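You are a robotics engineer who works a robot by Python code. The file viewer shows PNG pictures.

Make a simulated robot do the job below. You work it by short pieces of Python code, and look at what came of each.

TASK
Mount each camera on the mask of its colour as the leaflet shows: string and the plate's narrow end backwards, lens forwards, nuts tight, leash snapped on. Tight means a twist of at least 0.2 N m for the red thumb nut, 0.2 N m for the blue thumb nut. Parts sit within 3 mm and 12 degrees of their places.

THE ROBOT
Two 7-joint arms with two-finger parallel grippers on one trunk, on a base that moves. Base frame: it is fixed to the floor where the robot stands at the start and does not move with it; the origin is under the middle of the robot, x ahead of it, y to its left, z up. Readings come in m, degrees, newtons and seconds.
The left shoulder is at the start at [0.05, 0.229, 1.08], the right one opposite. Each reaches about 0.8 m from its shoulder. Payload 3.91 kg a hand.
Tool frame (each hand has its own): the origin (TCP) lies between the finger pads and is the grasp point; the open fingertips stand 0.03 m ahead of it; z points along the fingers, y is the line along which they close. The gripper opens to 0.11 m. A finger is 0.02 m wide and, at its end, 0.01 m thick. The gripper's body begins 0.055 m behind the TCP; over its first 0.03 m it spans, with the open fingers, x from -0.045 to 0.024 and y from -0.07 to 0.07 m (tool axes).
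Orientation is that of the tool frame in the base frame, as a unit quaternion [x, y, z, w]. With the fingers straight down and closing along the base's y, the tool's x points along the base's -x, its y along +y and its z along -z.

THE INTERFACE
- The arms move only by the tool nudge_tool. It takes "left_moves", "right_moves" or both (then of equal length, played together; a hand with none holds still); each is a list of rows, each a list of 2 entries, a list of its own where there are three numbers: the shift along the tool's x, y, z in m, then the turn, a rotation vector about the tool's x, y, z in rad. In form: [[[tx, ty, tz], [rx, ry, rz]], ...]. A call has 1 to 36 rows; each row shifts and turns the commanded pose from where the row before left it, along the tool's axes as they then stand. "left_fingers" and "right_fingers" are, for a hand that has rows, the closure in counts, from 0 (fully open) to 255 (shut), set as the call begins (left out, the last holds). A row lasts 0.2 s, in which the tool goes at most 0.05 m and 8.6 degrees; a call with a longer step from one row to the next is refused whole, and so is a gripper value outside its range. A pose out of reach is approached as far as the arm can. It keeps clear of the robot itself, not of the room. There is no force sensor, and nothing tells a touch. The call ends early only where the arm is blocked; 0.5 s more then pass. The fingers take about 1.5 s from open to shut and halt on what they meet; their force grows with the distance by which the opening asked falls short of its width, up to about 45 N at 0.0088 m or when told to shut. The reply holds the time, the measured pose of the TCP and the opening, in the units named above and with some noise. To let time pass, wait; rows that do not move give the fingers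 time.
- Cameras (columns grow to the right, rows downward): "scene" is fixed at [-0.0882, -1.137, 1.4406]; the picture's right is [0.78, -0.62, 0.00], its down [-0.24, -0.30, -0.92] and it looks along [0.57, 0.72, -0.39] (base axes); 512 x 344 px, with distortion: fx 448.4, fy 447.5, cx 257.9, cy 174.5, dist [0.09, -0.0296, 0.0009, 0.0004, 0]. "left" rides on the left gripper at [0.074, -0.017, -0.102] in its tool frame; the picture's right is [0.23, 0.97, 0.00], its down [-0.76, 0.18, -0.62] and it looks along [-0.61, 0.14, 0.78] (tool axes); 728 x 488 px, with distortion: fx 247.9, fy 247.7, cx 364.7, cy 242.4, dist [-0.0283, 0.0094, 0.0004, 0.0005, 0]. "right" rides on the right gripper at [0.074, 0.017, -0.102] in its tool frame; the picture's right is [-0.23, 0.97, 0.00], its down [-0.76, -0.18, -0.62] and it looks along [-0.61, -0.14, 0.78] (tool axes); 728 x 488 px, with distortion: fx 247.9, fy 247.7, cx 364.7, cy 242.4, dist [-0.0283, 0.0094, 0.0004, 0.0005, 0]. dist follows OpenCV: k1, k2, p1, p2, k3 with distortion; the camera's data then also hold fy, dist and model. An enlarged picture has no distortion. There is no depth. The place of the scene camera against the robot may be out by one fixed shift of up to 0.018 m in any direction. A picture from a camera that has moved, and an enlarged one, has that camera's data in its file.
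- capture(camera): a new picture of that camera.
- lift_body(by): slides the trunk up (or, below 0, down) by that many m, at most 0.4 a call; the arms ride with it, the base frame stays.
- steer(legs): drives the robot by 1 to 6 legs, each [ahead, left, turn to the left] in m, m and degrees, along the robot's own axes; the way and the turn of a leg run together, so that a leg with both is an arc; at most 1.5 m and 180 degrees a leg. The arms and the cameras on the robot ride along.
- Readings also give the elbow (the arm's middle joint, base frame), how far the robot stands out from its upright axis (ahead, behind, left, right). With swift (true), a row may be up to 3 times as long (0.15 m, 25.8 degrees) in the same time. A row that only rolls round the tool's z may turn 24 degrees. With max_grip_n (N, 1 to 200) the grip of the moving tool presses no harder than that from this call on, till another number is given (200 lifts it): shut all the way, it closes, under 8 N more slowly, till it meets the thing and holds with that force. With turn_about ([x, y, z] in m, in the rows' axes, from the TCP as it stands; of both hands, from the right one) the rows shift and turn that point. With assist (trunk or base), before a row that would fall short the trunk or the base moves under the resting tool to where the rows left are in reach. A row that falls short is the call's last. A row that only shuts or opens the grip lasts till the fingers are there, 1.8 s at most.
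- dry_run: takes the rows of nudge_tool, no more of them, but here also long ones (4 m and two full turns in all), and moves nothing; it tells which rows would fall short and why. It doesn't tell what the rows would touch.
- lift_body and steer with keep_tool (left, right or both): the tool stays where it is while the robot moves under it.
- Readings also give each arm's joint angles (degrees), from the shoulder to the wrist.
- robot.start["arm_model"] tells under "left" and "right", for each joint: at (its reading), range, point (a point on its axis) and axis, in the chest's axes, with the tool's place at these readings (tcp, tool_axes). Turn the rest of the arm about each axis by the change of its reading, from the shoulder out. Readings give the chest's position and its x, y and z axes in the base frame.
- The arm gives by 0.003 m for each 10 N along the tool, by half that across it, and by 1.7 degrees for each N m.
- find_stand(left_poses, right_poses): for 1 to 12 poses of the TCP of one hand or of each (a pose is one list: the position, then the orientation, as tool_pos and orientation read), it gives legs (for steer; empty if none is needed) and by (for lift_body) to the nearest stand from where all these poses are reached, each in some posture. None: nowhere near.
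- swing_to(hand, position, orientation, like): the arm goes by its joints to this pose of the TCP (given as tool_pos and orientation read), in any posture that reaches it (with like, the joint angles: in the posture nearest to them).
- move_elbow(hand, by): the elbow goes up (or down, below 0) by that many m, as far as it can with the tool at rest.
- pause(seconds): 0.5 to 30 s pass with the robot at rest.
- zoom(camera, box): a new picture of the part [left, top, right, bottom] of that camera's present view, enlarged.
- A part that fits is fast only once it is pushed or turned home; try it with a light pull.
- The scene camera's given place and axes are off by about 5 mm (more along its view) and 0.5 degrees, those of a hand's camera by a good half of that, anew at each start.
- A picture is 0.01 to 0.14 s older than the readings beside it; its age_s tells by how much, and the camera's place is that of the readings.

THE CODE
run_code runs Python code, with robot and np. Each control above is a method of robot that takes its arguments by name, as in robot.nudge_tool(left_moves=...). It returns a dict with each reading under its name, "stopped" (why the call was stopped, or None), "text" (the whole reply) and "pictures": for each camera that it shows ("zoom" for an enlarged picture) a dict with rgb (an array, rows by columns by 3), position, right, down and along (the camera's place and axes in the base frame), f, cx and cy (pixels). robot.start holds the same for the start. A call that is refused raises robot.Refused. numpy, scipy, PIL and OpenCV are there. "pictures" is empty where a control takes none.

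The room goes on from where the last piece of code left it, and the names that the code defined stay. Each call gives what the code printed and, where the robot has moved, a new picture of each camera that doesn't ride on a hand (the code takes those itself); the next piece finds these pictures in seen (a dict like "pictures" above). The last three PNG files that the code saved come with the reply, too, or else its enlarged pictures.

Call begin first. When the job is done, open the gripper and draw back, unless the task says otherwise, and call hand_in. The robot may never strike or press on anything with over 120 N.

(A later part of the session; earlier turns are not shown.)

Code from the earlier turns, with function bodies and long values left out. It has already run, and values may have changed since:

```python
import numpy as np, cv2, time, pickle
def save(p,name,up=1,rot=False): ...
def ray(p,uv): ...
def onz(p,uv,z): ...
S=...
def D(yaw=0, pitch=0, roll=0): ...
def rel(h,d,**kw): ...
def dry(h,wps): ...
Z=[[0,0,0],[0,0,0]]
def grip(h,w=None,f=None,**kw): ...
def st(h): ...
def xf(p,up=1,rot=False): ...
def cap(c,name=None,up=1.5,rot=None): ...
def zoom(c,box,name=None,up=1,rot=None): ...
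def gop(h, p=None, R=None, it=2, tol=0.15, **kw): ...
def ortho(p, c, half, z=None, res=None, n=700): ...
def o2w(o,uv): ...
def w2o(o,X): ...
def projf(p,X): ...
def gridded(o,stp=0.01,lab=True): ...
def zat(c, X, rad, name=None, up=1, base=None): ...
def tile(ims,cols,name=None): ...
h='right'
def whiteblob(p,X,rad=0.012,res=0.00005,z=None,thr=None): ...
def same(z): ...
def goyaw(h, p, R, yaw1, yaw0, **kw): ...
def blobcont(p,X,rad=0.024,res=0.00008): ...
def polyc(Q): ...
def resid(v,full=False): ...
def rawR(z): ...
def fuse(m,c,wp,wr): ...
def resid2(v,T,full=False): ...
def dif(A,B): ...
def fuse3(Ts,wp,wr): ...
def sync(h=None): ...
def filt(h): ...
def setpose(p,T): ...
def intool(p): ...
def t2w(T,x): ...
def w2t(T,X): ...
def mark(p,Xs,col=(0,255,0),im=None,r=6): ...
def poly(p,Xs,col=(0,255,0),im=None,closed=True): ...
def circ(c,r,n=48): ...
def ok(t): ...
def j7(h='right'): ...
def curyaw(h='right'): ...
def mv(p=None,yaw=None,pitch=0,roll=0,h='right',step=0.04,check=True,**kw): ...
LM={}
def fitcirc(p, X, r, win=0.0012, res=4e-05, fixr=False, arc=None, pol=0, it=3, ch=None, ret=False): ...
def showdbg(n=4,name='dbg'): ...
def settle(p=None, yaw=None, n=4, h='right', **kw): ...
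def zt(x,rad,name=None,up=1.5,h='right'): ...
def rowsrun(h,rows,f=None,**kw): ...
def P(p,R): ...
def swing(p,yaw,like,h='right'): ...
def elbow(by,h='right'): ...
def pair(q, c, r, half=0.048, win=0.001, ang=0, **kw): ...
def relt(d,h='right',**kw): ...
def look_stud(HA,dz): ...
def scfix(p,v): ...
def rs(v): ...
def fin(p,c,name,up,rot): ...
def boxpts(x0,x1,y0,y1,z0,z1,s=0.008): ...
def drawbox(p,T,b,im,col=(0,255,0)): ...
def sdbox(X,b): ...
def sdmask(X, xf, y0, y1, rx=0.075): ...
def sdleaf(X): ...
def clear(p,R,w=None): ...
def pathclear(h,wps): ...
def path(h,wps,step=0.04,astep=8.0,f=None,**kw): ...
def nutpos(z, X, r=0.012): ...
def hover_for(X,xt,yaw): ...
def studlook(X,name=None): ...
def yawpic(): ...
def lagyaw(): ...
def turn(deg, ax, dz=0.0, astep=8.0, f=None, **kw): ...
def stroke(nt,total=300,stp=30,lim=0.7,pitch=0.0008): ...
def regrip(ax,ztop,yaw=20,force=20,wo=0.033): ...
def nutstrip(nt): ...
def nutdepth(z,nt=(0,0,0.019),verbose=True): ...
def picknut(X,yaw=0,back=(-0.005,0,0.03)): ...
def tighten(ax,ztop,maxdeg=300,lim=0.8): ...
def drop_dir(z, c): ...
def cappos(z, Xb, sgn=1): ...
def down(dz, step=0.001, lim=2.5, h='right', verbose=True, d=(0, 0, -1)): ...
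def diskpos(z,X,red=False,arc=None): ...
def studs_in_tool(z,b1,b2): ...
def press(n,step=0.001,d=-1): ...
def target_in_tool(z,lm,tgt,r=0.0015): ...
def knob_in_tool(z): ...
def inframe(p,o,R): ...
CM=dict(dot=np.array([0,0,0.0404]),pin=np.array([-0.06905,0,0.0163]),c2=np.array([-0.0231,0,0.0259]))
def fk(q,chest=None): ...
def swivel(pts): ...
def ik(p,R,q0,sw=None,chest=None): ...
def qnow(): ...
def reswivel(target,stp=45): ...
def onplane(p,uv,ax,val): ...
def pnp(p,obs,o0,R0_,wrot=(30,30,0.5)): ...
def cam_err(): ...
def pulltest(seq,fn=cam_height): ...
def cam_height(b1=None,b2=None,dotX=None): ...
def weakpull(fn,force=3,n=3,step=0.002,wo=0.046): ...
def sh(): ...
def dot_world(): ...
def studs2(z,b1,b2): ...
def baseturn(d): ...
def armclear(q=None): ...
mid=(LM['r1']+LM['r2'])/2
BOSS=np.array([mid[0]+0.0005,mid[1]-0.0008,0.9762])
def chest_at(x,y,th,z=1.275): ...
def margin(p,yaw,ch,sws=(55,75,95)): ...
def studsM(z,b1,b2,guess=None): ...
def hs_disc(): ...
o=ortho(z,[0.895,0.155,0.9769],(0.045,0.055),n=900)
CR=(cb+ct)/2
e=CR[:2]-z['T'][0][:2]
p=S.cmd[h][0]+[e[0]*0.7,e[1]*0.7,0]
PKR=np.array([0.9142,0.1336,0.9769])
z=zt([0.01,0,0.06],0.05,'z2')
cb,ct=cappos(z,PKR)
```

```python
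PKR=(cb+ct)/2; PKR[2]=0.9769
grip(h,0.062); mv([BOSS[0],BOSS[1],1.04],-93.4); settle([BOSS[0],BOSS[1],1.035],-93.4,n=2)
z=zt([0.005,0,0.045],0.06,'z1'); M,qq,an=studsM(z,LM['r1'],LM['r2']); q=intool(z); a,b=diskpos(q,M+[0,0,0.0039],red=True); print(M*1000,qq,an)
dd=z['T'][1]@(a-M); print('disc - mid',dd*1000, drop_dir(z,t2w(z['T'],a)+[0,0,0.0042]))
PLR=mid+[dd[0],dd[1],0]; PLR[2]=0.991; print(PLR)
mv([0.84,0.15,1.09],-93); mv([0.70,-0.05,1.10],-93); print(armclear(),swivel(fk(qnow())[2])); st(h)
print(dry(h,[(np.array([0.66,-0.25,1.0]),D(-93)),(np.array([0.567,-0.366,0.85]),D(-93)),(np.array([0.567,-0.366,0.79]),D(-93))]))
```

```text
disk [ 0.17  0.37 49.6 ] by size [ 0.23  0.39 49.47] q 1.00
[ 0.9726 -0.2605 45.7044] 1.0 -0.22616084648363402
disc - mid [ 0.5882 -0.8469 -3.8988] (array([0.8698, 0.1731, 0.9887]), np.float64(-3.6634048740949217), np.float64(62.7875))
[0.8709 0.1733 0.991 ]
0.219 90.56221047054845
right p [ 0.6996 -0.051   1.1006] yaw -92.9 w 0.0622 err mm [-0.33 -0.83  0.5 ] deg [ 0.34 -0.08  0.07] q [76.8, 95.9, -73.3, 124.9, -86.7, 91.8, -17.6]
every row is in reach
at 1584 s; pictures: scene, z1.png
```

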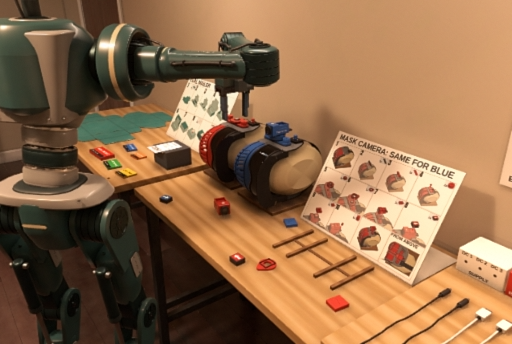

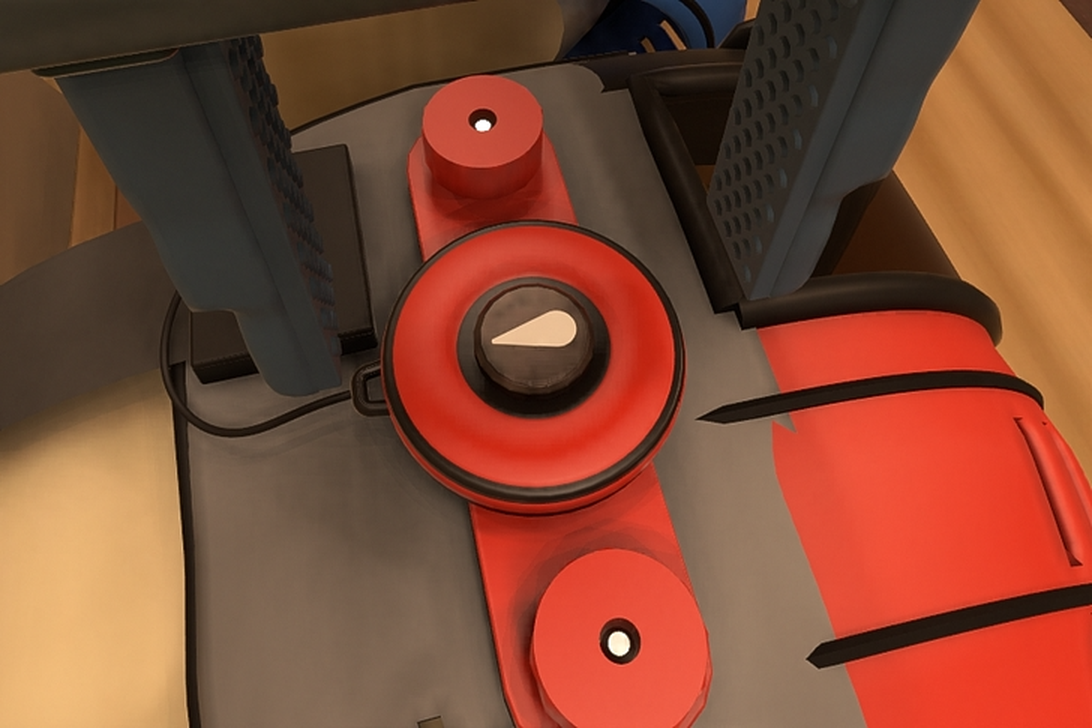

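```python
grip(h,0.058)
mv([0.66,-0.25,1.0],-60); print(armclear(),swivel(fk(qnow())[2])); mv([0.567,-0.366,0.86],-35); settle([0.567,-0.366,0.825],-35,n=2); st(h); print(armclear(),swivel(fk(qnow())[2]))
z=zat(h,[0.565,-0.366,0.766],0.04,'z1',1.5)
a=fitcirc(z,[0.567,-0.366,0.766],0.0112,win=0.003); a=fitcirc(z,a[0],0.0112,win=0.0005); print(a); showdbg(1)
o=ortho(z,[0.562,-0.366,0.766],(0.035,0.035),n=800); save(gridded(o),'o.png')
```

```text
0.203 70.1966348482328
right p [ 0.5666 -0.3653  0.824 ] yaw -34.9 w 0.0573 err mm [-0.4  0.7 -1. ] deg [0.03 0.11 0.09] q [82.7, 127.8, -141.8, 100.9, -98.5, 32.6, -129.6]
0.197 41.371180705107285
(array([ 0.5642, -0.3668,  0.766 ]), np.float64(0.011207597763296159), np.float64(0.9333333333333333))
at 1590 s; pictures: scene, z1.png, dbg.png, o.png
```

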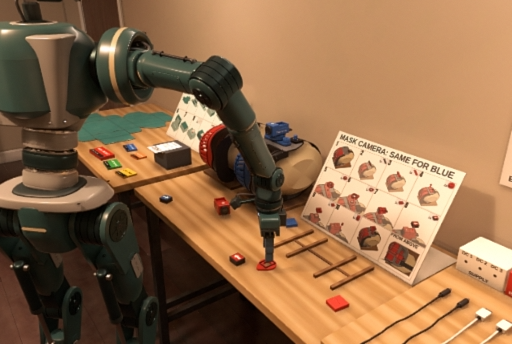

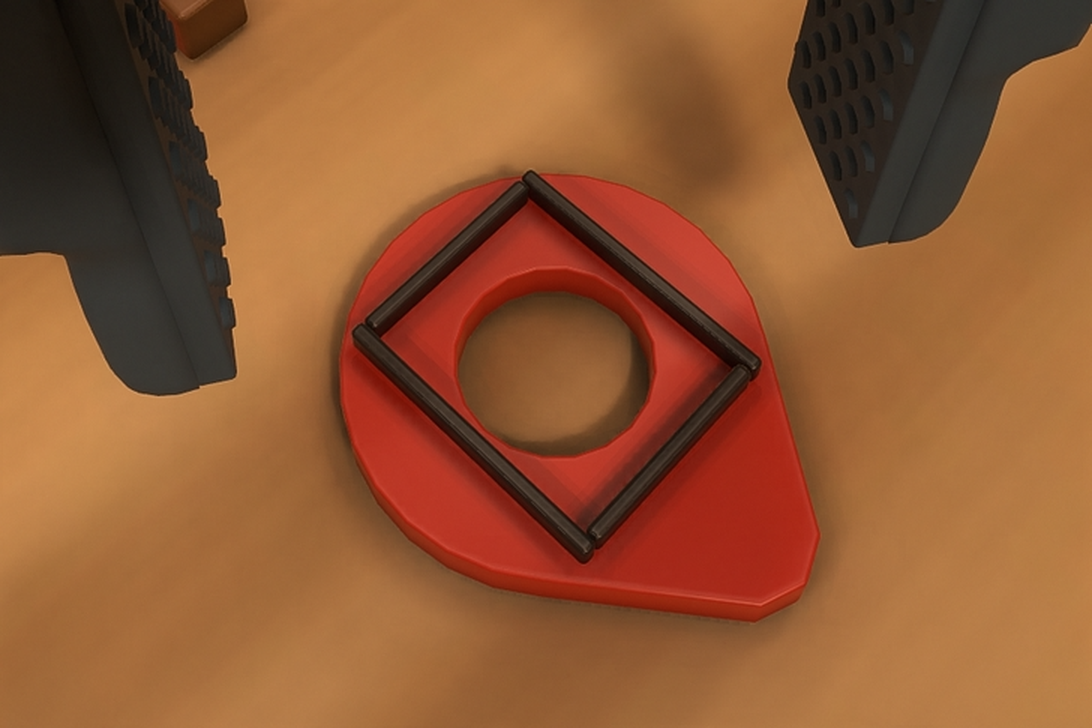

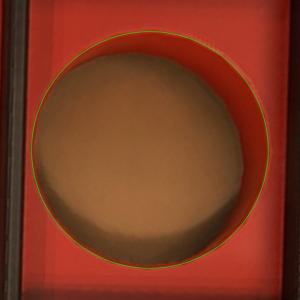

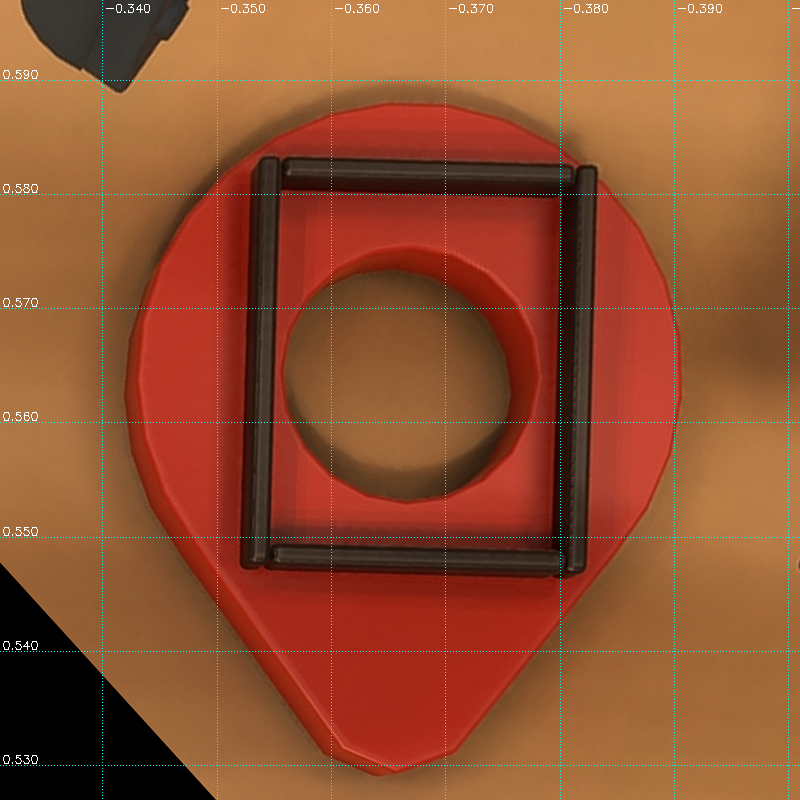

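```python
PP=a[0].copy(); mv([PP[0],PP[1],0.808],-34.8); lag=down(0.017,step=0.0034,lim=2.4)
print(grip(h,0.0,max_grip_n=20)); rowsrun(h,[Z,Z]); st(h)
rel(h,[0,0,0.012],step=0.004); S.free=True; S.n[h]=2; rel(h,[0,0,0.04],step=0.015)
def platepos(z,X):
    q=intool(z); a=fitcirc(q,X,0.0112,win=0.002); a=fitcirc(q,a[0],0.0112,win=0.0004); o=q['position']; return a,o+(a[0]-o)*0.0112/a[1]
z=zt([0,0,0.025],0.04,'z1'); a,b=platepos(z,[0,0,0.0255]); print(a,b*1000); showdbg(1)
o=ortho(intool(z),b,0.038,n=760); save(gridded(o),'o.png')
```

```text
z:lag 804.6:-0.7 801.2:-0.3 797.8:0.2 794.4:-1.0 791.0:-0.3 | err [ 0.1 -0.  -0.3] [-0.08 -0.25  0.1 ]
0.0471
right p [ 0.5644 -0.3674  0.7904] yaw -34.7 w 0.0466 err mm [-0.05 -0.11 -0.6 ] deg [-0.08 -0.25  0.1 ] q [104.2, 139.0, -146.6, 94.6, -110.2, 45.1, -135.6]
(array([-0.0003, -0.0001,  0.0255]), np.float64(0.011144936671348698), np.float64(0.95)) [-0.6143 -0.2383 26.1309]
at 1598 s; pictures: scene, z1.png, dbg.png, o.png
```

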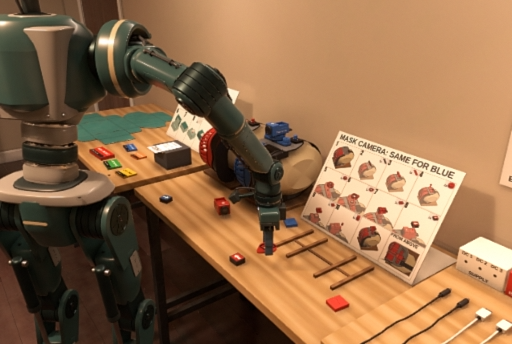

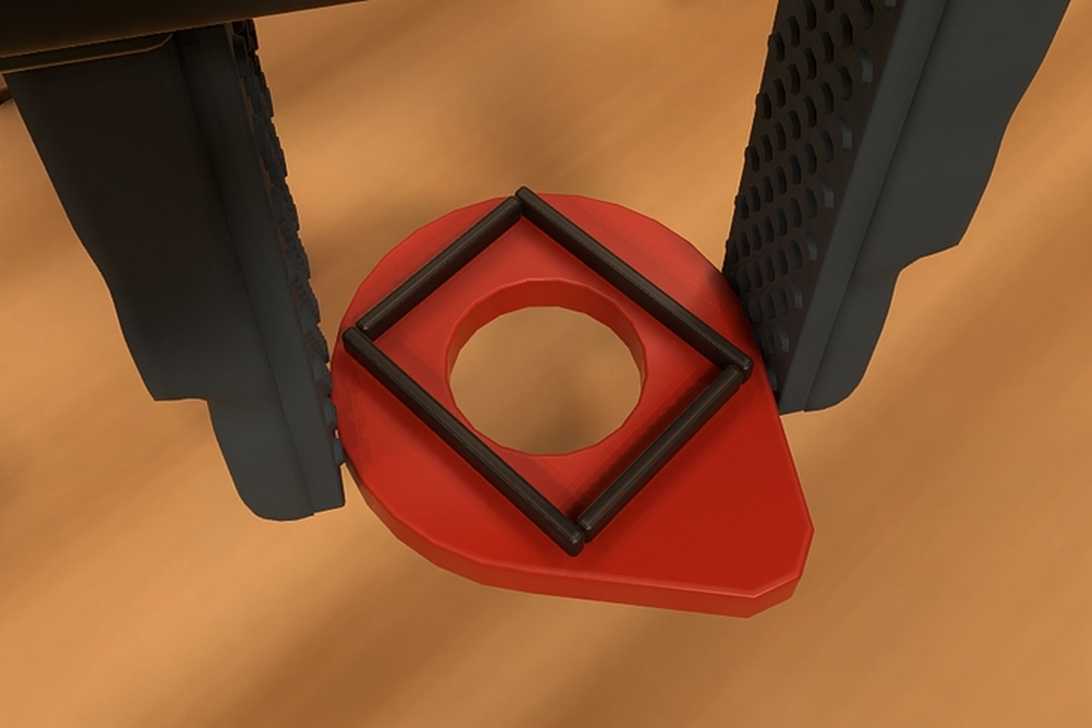

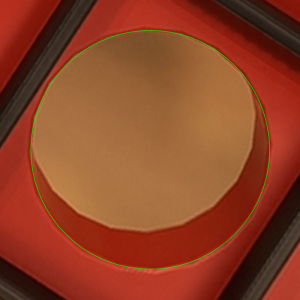

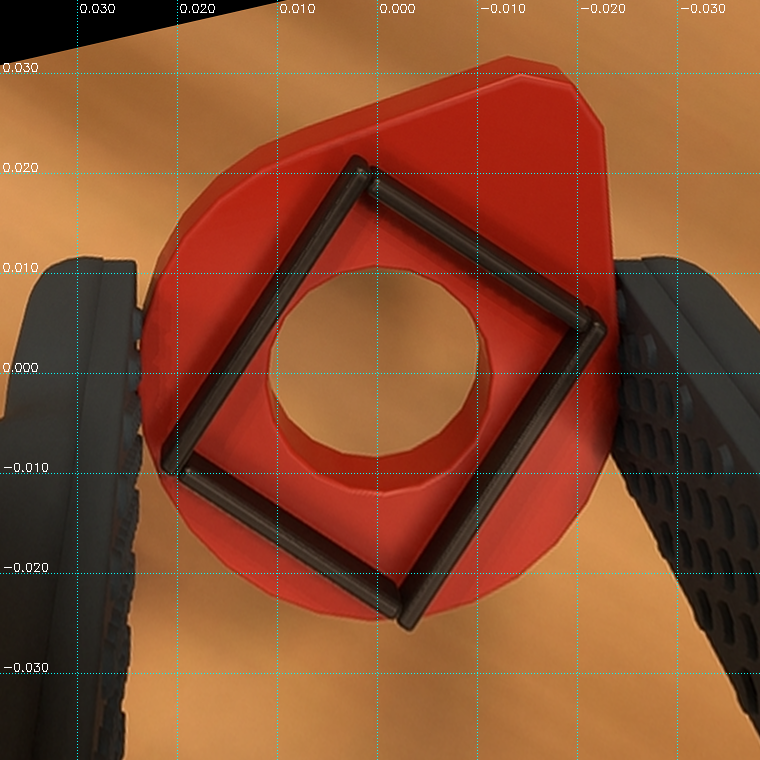

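```python
PT=np.array([-0.0002,-0.0001,0.0253]); yp=-215.8
mv([0.60,-0.33,0.92],-60,step=0.03); mv([0.66,-0.25,1.03],-100,step=0.03); print(swivel(fk(qnow())[2])); mv([0.70,-0.05,1.10],-150,step=0.03); print(armclear(),swivel(fk(qnow())[2])); st(h)
mv([0.80,0.12,1.10],-190,step=0.03); print(armclear(),swivel(fk(qnow())[2])); st(h)
if not 55<swivel(fk(qnow())[2])<100: reswivel(80)
pp=hover_for(PLR,PT,yp); print(pp)
mv(pp+[0,0,0.03],yp,step=0.02); settle(pp+[0,0,0.009],yp); st(h)
def hs_plate(name=None):
    z=zt([0.005,0.0,0.025],0.05,name); M,qq,an=studsM(z,LM['r1'],LM['r2']); a,b=platepos(z,PT)
    tg=M+S.cmd[h][1].T@(PLR-mid); S.tg=tg
    return np.array([*((tg-PT)*1000),qq,an,a[0][0]*1000,a[0][1]*1000,a[1]*1000])
print(hs_plate('z1').round(2))
```

```text
73.45462413563357
0.22 90.65099514332978
right p [ 0.701  -0.0511  1.1005] yaw -150.0 w 0.0466 err mm [ 0.83 -0.92  0.42] deg [0.   0.   0.01] q [75.4, 95.4, -71.7, 124.5, -86.7, 92.3, 39.5]
0.168 100.55615255650751
right p [0.8016 0.1193 1.1001] yaw 169.9 w 0.0466 err mm [ 1.37 -0.6   0.09] deg [-0.21 -0.18 -0.08] q [79.2, 56.9, -71.9, 89.0, -96.3, 98.9, 80.9]
-> 80 [ 105.   57. -109.   89.  -82.   84.   81.]
right p [0.8003 0.1202 1.1006] yaw 170.1 w 0.0466 err mm [0. 0. 0.] deg [0. 0. 0.] q [105.5, 56.8, -108.7, 89.1, -81.5, 84.5, 80.5]
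[0.871  0.1731 1.0163]
right p [0.8719 0.1724 1.0254] yaw 143.9 w 0.0466 err mm [ 0.77 -0.54  0.08] deg [ 0.15  0.15 -0.26] q [92.5, 39.9, -108.0, 57.7, -79.2, 77.4, 92.6]
[  -1.29    0.69   10.45    0.97 -122.86   -0.16   -0.01   11.16]
at 1612 s; pictures: scene, z1.png
```

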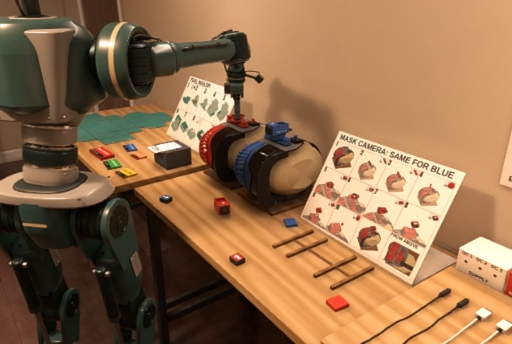

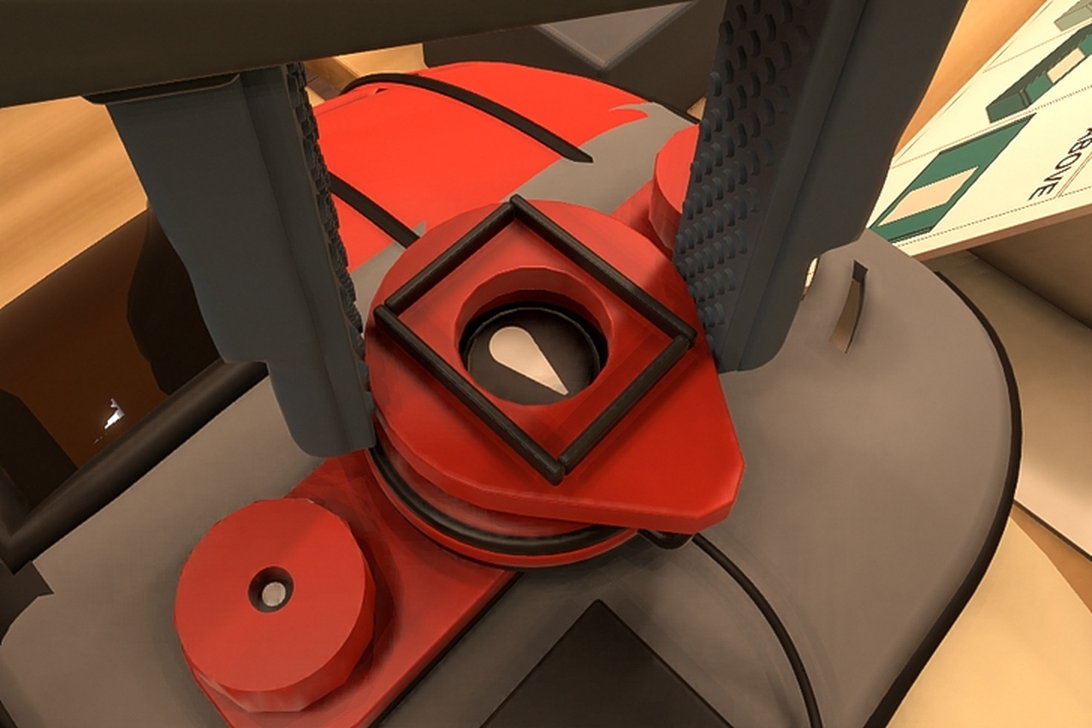

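```python
def two_pt(z,ST,KP):
    q=intool(z); x1=w2t(z['T'],ST); x2=w2t(z['T'],KP); x2[2]=x1[2]
    s=fitcirc(q,x1,0.0015,win=0.0013,pol=-1,fixr=True); s=fitcirc(q,s[0],0.0015,win=0.0004,pol=-1)
    c,a,A=drop_dir(q,x2); c,a,A=drop_dir(q,c)
    o_=q['position']; k=np.linalg.norm((ST-KP)[:2])/np.linalg.norm(s[0]-c); return o_+(c-o_)*k,s[2],A
KP=PLR+0.0014*np.array([-np.cos(np.radians(3.7)),np.sin(np.radians(3.7)),0]); KP[2]=0.9892
def hs_plate(name=None):
    z=zt([0.012,0.01,0.025],0.042,name); c,qq,A=two_pt(z,LM['r2'],KP); a,b=platepos(z,PT)
    tg=c+S.cmd[h][1].T@(PLR-KP); S.tg=tg
    return np.array([*((tg-PT)*1000),qq,A,a[0][0]*1000,a[0][1]*1000,a[1]*1000])
S.free=False; rel(h,[0,0,-0.003]); e=hs_plate(); print(e.round(2)); relt([e[0]/1000,e[1]/1000,0]); print(hs_plate('z1').round(2))
```

```text
[-0.49  1.35  5.53  1.   61.42 -0.19 -0.01 11.17]
[ 0.25 -0.09  5.25  1.   61.43 -0.2  -0.03 11.17]
at 1613 s; pictures: scene, z1.png
```

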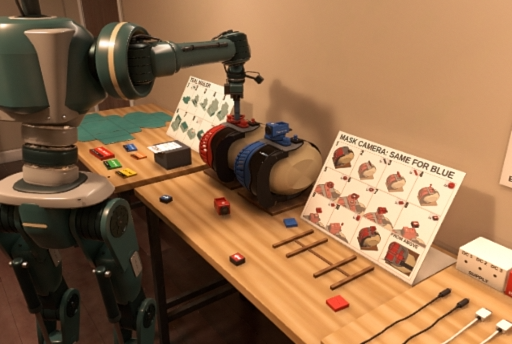

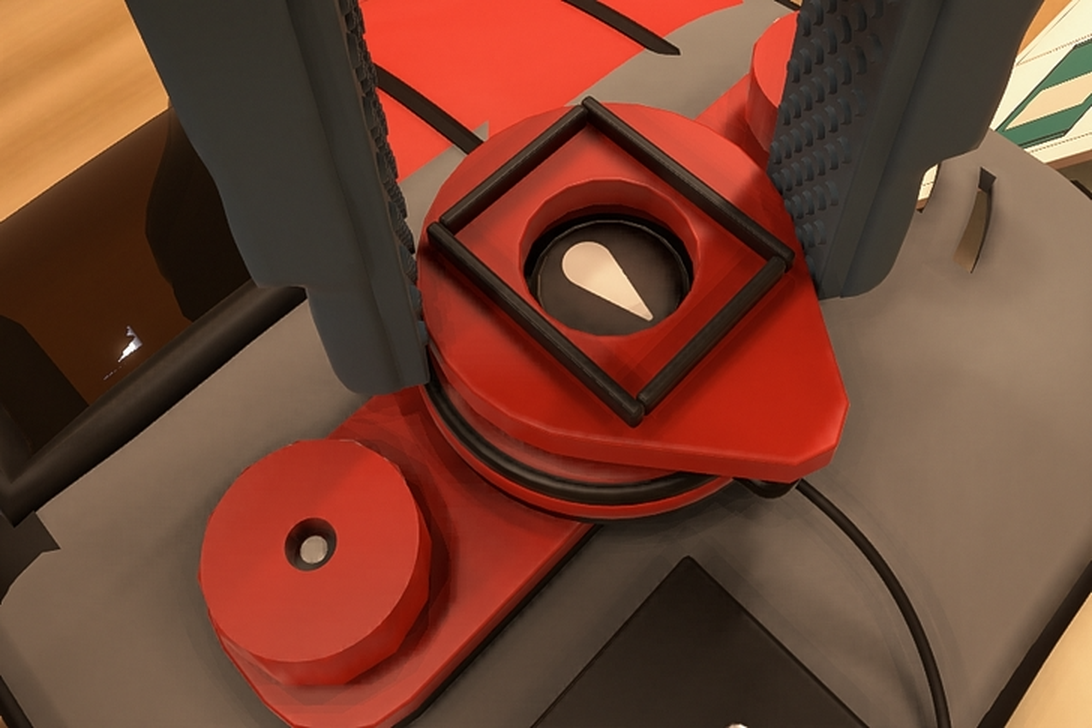

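```python
pulltest([-1.5,-1.5,-1,-0.7,-0.7,-0.7,-0.7,-0.7,-0.7,-1,-1,-1],hs_plate); z=zt([0.012,0.01,0.025],0.042,'z1',1)
```

```text
cmd 1020.8 read 1020.8 lag -0.0 [ 1.57 -0.93  3.    1.   62.52 -0.19 -0.01 11.17]
cmd 1019.3 read 1019.0 lag -0.3 [ 1.18 -1.04  2.15  1.   62.04 -0.2  -0.04 11.17]
cmd 1018.3 read 1019.2 lag 0.9 [ 1.09 -0.87  1.5   1.   62.61 -0.19 -0.   11.17]
cmd 1017.6 read 1019.0 lag 1.4 [ 1.05 -0.75  1.34  1.   62.08 -0.2  -0.02 11.17]
cmd 1016.9 read 1015.6 lag -1.3 [ 0.97 -0.51 -0.97  1.   62.14 -0.17 -0.01 11.16]
cmd 1016.2 read 1015.5 lag -0.7 [ 0.96 -0.5  -1.03  1.   62.14 -0.18  0.   11.16]
cmd 1015.5 read 1015.1 lag -0.4 [ 1.01 -0.61 -1.34  1.   62.04 -0.16 -0.01 11.16]
cmd 1014.8 read 1015.5 lag 0.7 [ 0.99 -0.66 -1.61  1.   62.47 -0.19 -0.03 11.16]
cmd 1014.1 read 1015.5 lag 1.4 [ 0.98 -0.63 -1.62  1.   62.5  -0.16 -0.01 11.16]
cmd 1013.1 read 1015.9 lag 2.8 [ 0.73  0.2  -1.36  1.   62.9  -0.26 -0.05 11.17]
cmd 1012.1 read 1015.9 lag 3.8 [-0.94 -0.19  1.51  0.84 62.69 -0.3  -0.04 11.17]
cmd 1011.1 read 1015.9 lag 4.8 [ 0.69  0.21 -1.41  1.   62.7  -0.33 -0.06 11.17]
at 1619 s; pictures: scene, z1.png
```

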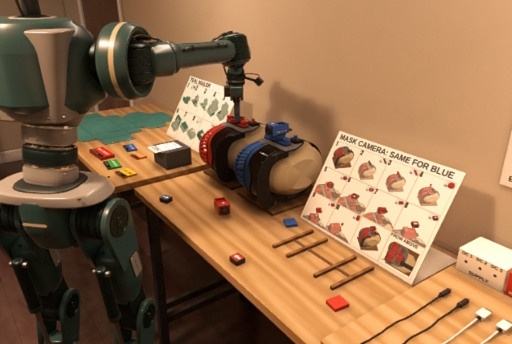

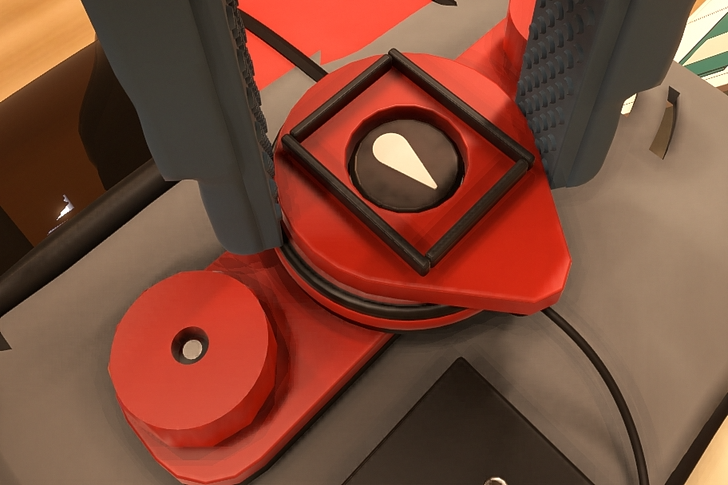

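```python
pulltest([2,2,1,0.7,0.7,0.5],hs_plate); z=zt([0.012,0.01,0.025],0.042,'z1',1)
```

```text
cmd 1013.1 read 1015.9 lag 2.8 [-0.79 -0.14  1.2   0.75 62.8  -0.33 -0.04 11.19]
cmd 1015.1 read 1015.9 lag 0.8 [ 0.69  0.23 -1.41  1.   62.84 -0.33 -0.04 11.18]
cmd 1016.1 read 1015.9 lag -0.2 [ 0.7   0.21 -1.42  1.   62.71 -0.32 -0.06 11.17]
cmd 1016.8 read 1015.9 lag -0.9 [ 0.68  0.21 -1.42  1.   62.3  -0.35 -0.07 11.17]
cmd 1017.5 read 1015.9 lag -1.6 [ 0.69  0.2  -1.4   1.   62.28 -0.33 -0.08 11.16]
cmd 1018.0 read 1015.9 lag -2.1 [ 0.64  0.2  -1.34  1.   62.2  -0.34 -0.06 11.17]
at 1621 s; pictures: scene, z1.png
```

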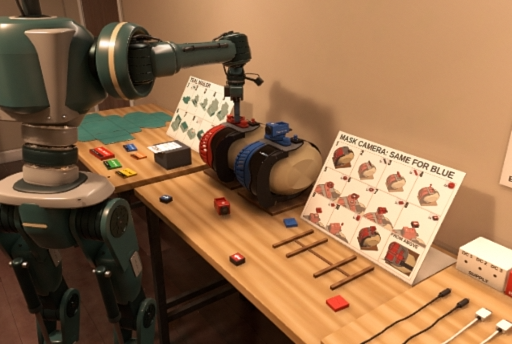

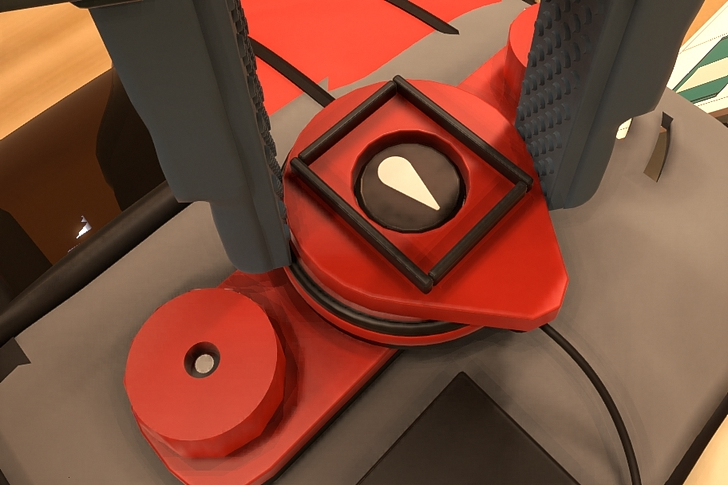

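```python
rel(h,[0,0,-0.0025]); grip(h,0.054,max_grip_n=20); rowsrun(h,[Z])
def plate_rel():
    z=zt([0.012,0.01,0.025],0.042); c,qq,A=two_pt(z,LM['r2'],KP); a,b=platepos(z,c+[0,0,-0.0018]+S.cmd[h][1].T@((PLR-KP)*[1,1,0]))
    return np.array([c[2]*1000,qq,*((a[0]-c)[:2]*1000),a[1]*1000])
weakpull(plate_rel,force=2,n=3); z=zt([0.012,0.01,0.025],0.042,'z1',1)
```

```text
before [25.34  1.    1.17 -0.72 11.05]
0.0475
cmd 1017.5 lag -1.5 w 0.0475 [25.83  1.    1.15 -0.7  11.05]
cmd 1019.5 lag -1.9 w 0.0476 [26.88  1.    1.15 -0.7  11.05]
cmd 1021.5 lag -2.5 w 0.0476 [28.91  1.    1.15 -0.7  11.05]
at 1627 s; pictures: scene, z1.png
```

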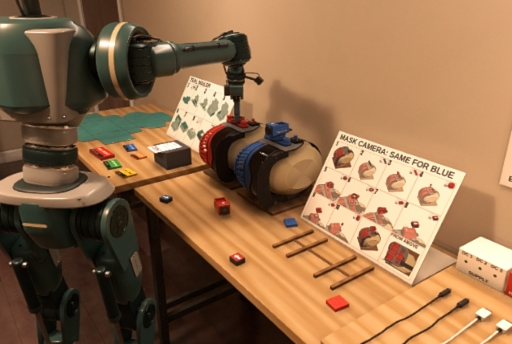

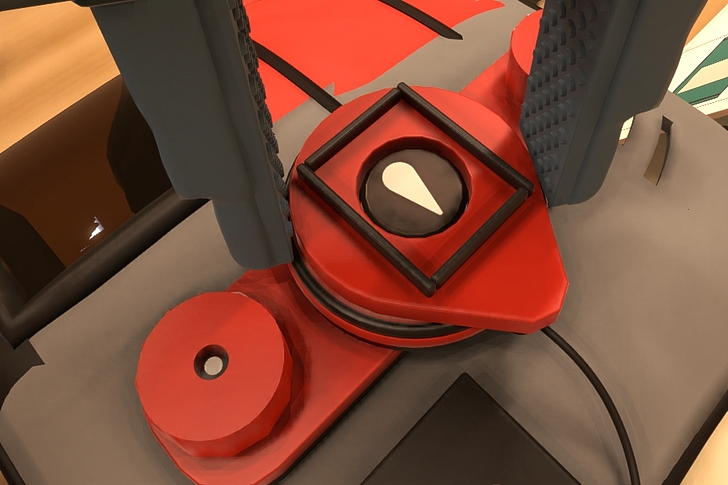

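```python
grip(h,0.055,max_grip_n=20); rel(h,[0,0,0.015],step=0.008); S.free=True; S.n[h]=2
mv([PLR[0],PLR[1],1.045],-183); grip(h,0.06); settle([PLR[0],PLR[1],1.045],-183,n=2)
z=zt([0.0,0,0.05],0.055,'z1'); M,qq,an=studsM(z,LM['r1'],LM['r2']); a,b=platepos(z,M+[0,0,-0.0018]); print(M*1000,qq,an,a,'plate-mid',z['T'][1]@(a[0]-M)*1000)
o=ortho(z,[PLR[0],PLR[1],0.993],0.038,n=760); save(gridded(o),'o.png')
mv([0.84,0.15,1.09],-170); mv([0.68,0.02,1.08],-100); print(armclear(),swivel(fk(qnow())[2])); st(h)
print([(y,round(clear(np.array([0.652,-0.018,0.802]),D(y),0.054)[0],4),clear(np.array([0.652,-0.018,0.802]),D(y),0.054)[1]) for y in (-80,-90,-100,-270)])
```

```text
[ 0.1871 -0.0888 55.6403] 1.0 -89.7820385761938 (array([0.0006, 0.0005, 0.0538]), np.float64(0.011062874896607292), np.float64(1.0)) plate-mid [ 0.3699 -0.625   1.7975]
0.211 88.13178705643627
right p [0.6787 0.0187 1.0801] yaw -100.1 w 0.0597 err mm [-1.08 -1.08  0.08] deg [ 0.05 -0.21 -0.05] q [99.9, 82.7, -101.4, 126.4, -90.2, 87.9, 3.8]
[(-80, np.float64(-0.0043), 'blue'), (-90, np.float64(-0.001), 'blue'), (-100, np.float64(-0.0044), 'blue'), (-270, np.float64(-0.001), 'blue')]
at 1636 s; pictures: scene, z1.png, o.png
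```

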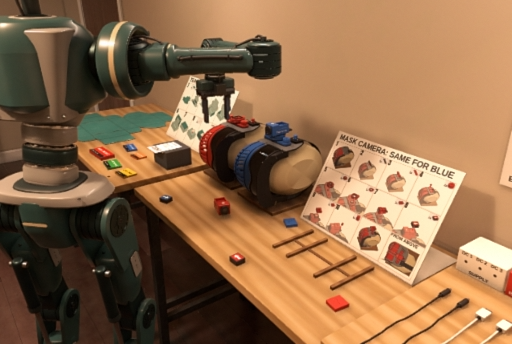

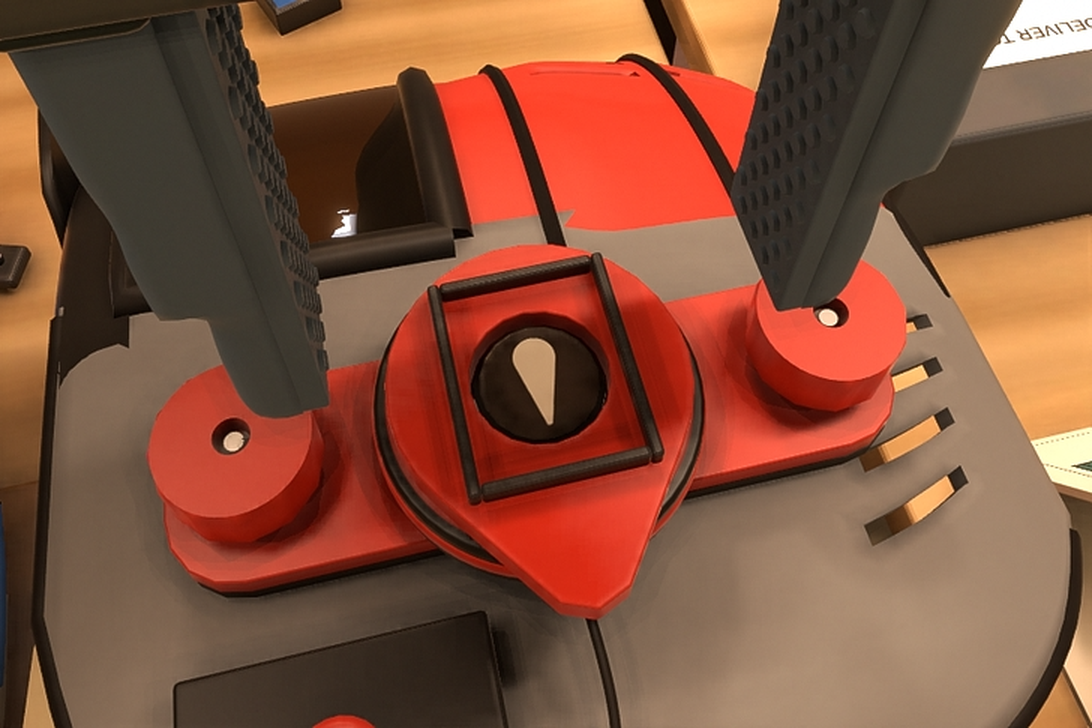

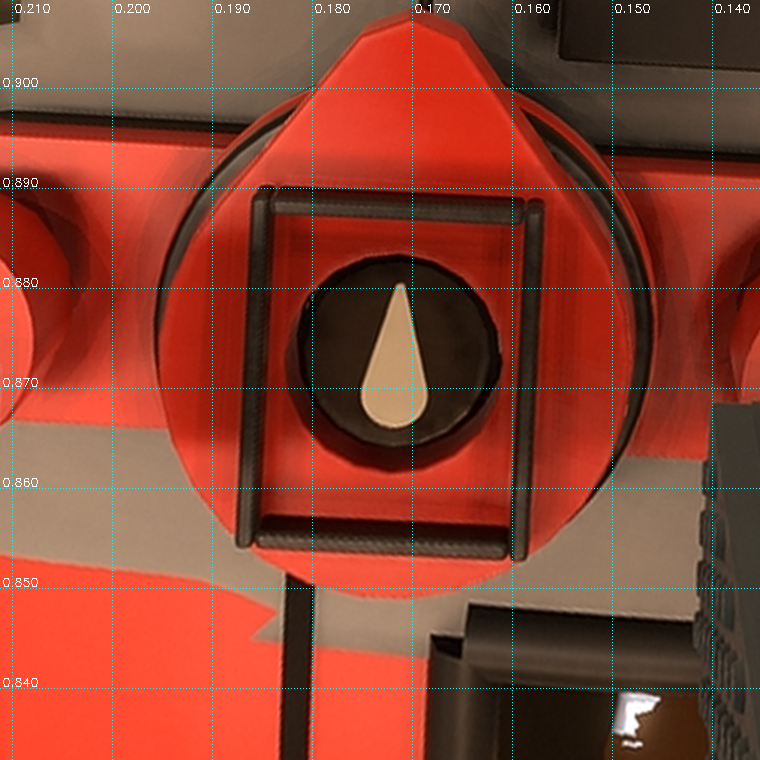

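```python
PLR=np.array([mid[0]+0.0004,mid[1]-0.0007,0.991])
mv([0.62,-0.02,0.98],-90); settle([0.615,-0.02,0.88],-90,n=2); st(h); print(armclear(),swivel(fk(qnow())[2]))
z=zat(h,[0.652,-0.02,0.79],0.06,'z1',1.5); r=cap(h,'r'); s=zat('scene',[0.67,-0.02,0.83],0.11,'z2',2)
print(CM if 'CM' in globals() else None)
```

```text
right p [ 0.6154 -0.019   0.8804] yaw -90.2 w 0.0597 err mm [0.4 1.  0.4] deg [ 0.08  0.08 -0.16] q [74.3, 78.3, -120.5, 125.1, -123.2, 56.3, 8.4]
0.11 66.63148240602885
{'dot': array([0.    , 0.    , 0.0404]), 'pin': array([-0.0691,  0.    ,  0.0163]), 'c2': array([-0.0231,  0.    ,  0.0259]), 'c1': array([-0.0231,  0.005 ,  0.0259]), 'c3': array([-0.0231, -0.005 ,  0.0259])}
at 1640 s; pictures: scene, z1.png, r.png, z2.png
```

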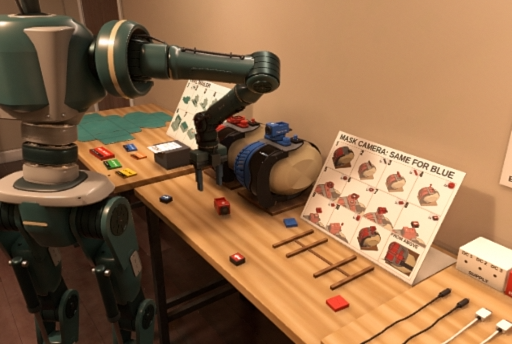

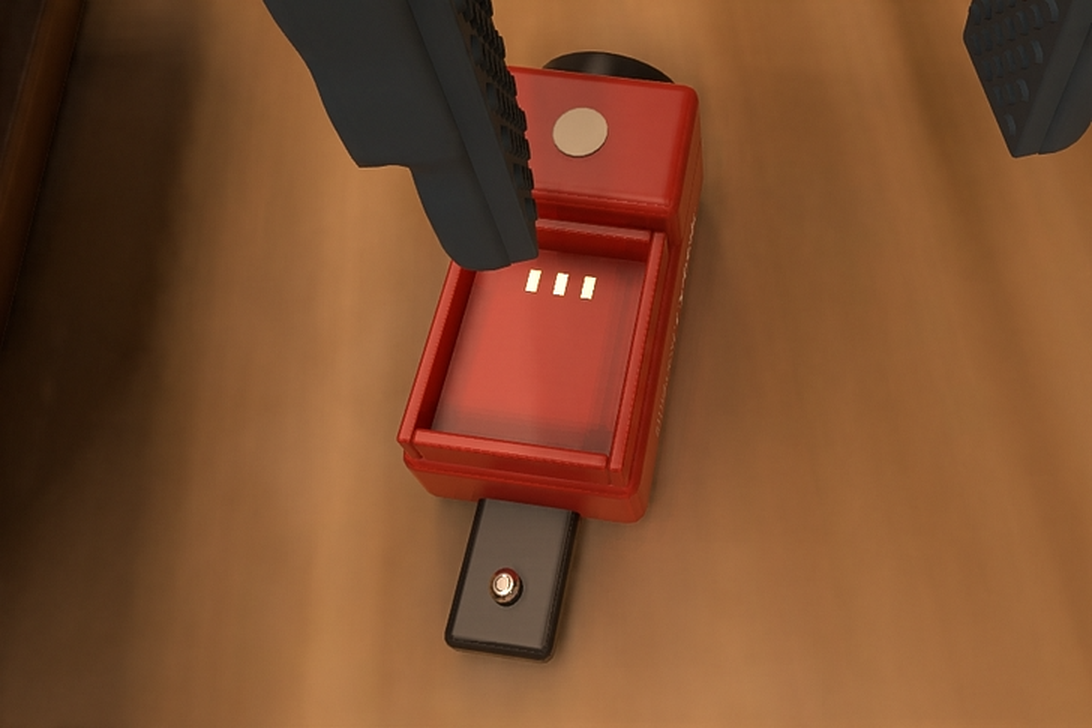

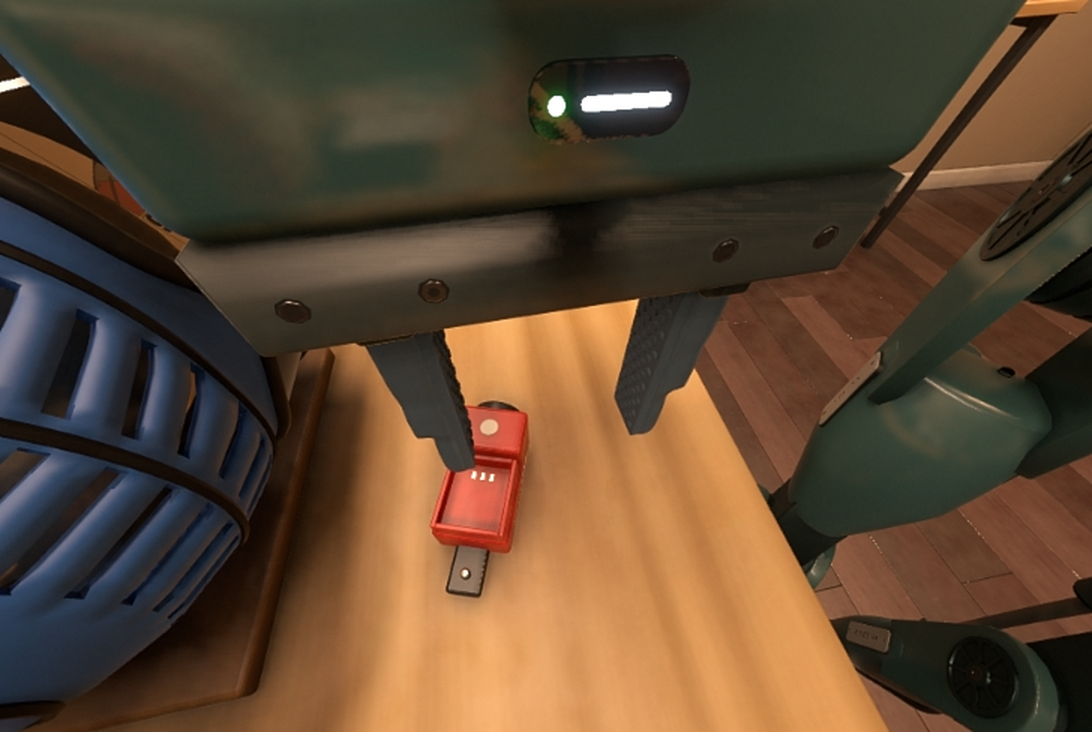

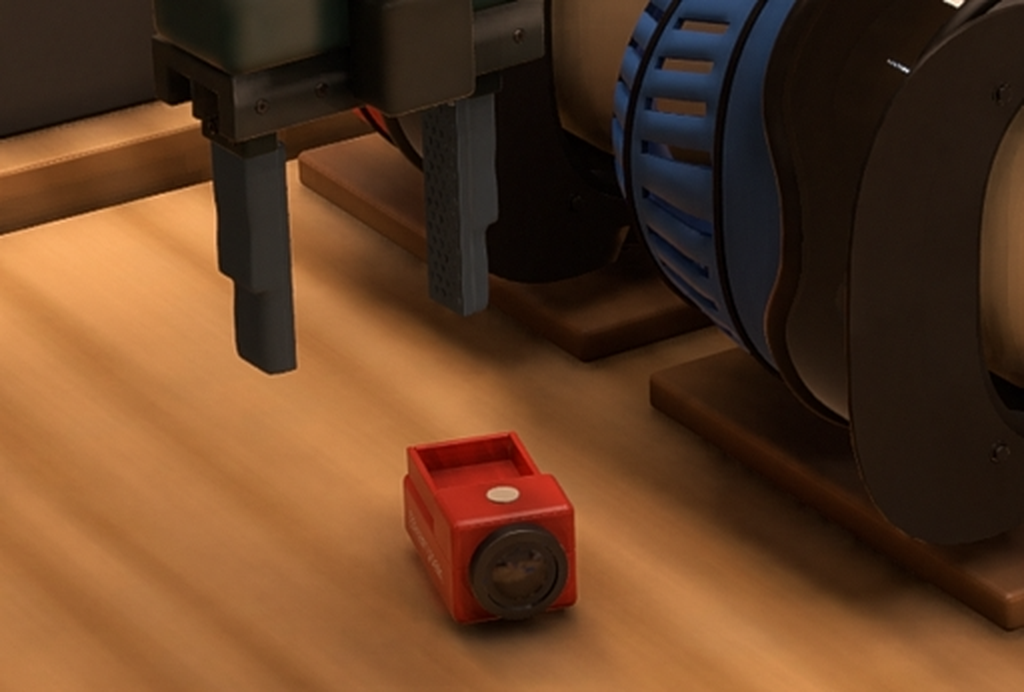

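```python
z=S.pics['z1']
dot=onz(z,(580.5,132),0.8004); pin=onz(z,(503,583),0.7763); c2=onz(z,(560,284),0.7859); print(dot,pin,c2,np.linalg.norm((dot-pin)[:2]),np.linalg.norm((dot-c2)[:2]))
u=(dot-pin)*[1,1,0]; u/=np.linalg.norm(u); al=np.degrees(np.arctan2(u[1],u[0])); print(al)
G=dot-u*0.0219; print(G)
for roll in (0,4,-4): print(roll,clear(np.array([G[0],G[1],0.802]),D(al,0,roll),0.05), clear(np.array([G[0],G[1],0.812]),D(al,0,roll),0.05))
# the mask's outline from the hand camera: rays grazing the face
r=S.pics['r']
for uv in [(277,430),(265,480),(247,530),(200,585),(140,645)]:
    o_,d_=ray(r,uv); print(uv,[ (o_+d_*(zz-o_[2])/d_[2]).round(3) for zz in (0.89,0.866,0.84)])
```

```text
[ 0.6405 -0.0554  0.8004] [0.6645 0.0093 0.7763] [ 0.6488 -0.0341  0.7859] 0.06900951433772627 0.022878414781175888
-110.37034471305238
[ 0.6481 -0.0349  0.8004]
0 (np.float64(-0.0017572375065696838), 'blue') (np.float64(-0.0017572375065696838), 'blue')
4 (np.float64(0.0020015723296635396), 'blue') (np.float64(0.0020015723296635396), 'blue')
-4 (np.float64(-0.008010646902028101), 'blue') (np.float64(-0.007274300843852402), 'blue')
(277, 430) [array([ 0.696, -0.015,  0.89 ]), array([ 0.712, -0.032,  0.866]), array([ 0.729, -0.051,  0.84 ])]
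(265, 480) [array([0.696, 0.   , 0.89 ]), array([ 0.712, -0.013,  0.866]), array([ 0.729, -0.028,  0.84 ])]
(247, 530) [array([0.698, 0.013, 0.89 ]), array([0.714, 0.002, 0.866]), array([ 0.732, -0.009,  0.84 ])]
(200, 585) [array([0.705, 0.023, 0.89 ]), array([0.723, 0.015, 0.866]), array([0.743, 0.007, 0.84 ])]
(140, 645) [array([0.713, 0.032, 0.89 ]), array([0.733, 0.026, 0.866]), array([0.755, 0.021, 0.84 ])]
at 1640 s; pictures: none, as the robot has not moved
```

```python
vv=np.array([u[1],-u[0],0]); print(vv)
G2=dot-u*0.035+vv*0.0168; print(G2,clear(np.array([G2[0],G2[1],0.8195]),D(al),0.012))
grip(h,0.012); mv([G2[0]-0.005,G2[1],0.86],al); settle([G2[0],G2[1],0.842],al,n=2); st(h)
z=zat(h,G2*[1,1,0]+[0,0,0.796],0.04,'z1',1.5)
W=[dot-u*a+vv*b for a,b in ((0.0153,0.0178),(0.0545,0.0178),(0.0545,-0.0178),(0.0153,-0.0178))]; W=[[w[0],w[1],0.796] for w in W]
save(poly(z,W),'z1.png')
```

```text
[-0.9375  0.3481  0.    ]
[ 0.637  -0.0168  0.8004] (np.float64(0.009432190647582453), 'blue')
right p [ 0.6375 -0.0166  0.8403] yaw -110.2 w 0.0116 err mm [ 0.41  0.12 -1.27] deg [-0.08  0.26  0.12] q [65.2, 73.8, -114.2, 115.8, -122.3, 52.1, 25.2]
at 1646 s; pictures: scene, z1.png
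```

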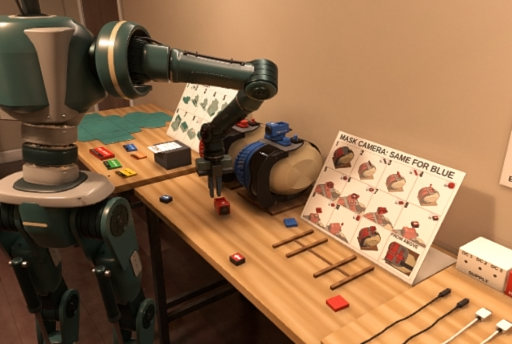

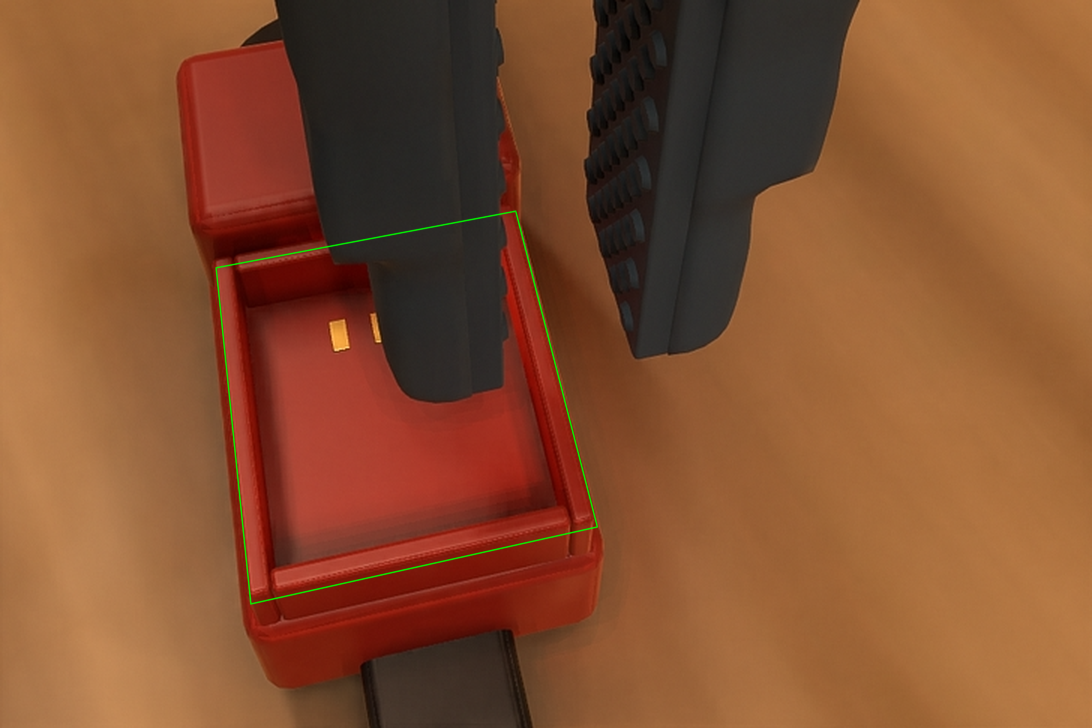

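```python
mv([G2[0],G2[1],0.832],al); lag=down(0.0125,step=0.0025,lim=2.5)
assert lag<2.5
print(grip(h,0.0,max_grip_n=20)); rowsrun(h,[Z,Z]); st(h)
rel(h,[0,0,0.006],step=0.002); s=zat('scene',[0.64,-0.02,0.79],0.05,'z1',1.5)
p=S.cmd[h][0].copy(); mv(p+[-0.045,0,0],al,step=0.01); s=zat('scene',[0.61,-0.02,0.79],0.05,'z2',1.5)
lag=down(0.006,step=0.0015,lim=2.5)
```

```text
z:lag 829.4:-0.2 826.9:-0.9 824.4:-0.3 821.9:-0.0 819.4:0.2 | err [ 0.  -0.6  0.2] [-0.08  0.28  0.13]
0.0021
right p [ 0.6363 -0.0177  0.8194] yaw -110.2 w 0.002 err mm [-0.67 -1.01 -0.  ] deg [-0.14 -0.04  0.13] q [62.3, 71.1, -114.4, 112.4, -124.6, 49.4, 26.8]
z:lag 823.9:-1.4 822.4:0.8 820.9:-0.5 819.4:-0.1 | err [-2.3  0.9 -0.1] [-0.16  0.03  0.17]
at 1656 s; pictures: scene, z1.png, z2.png
```

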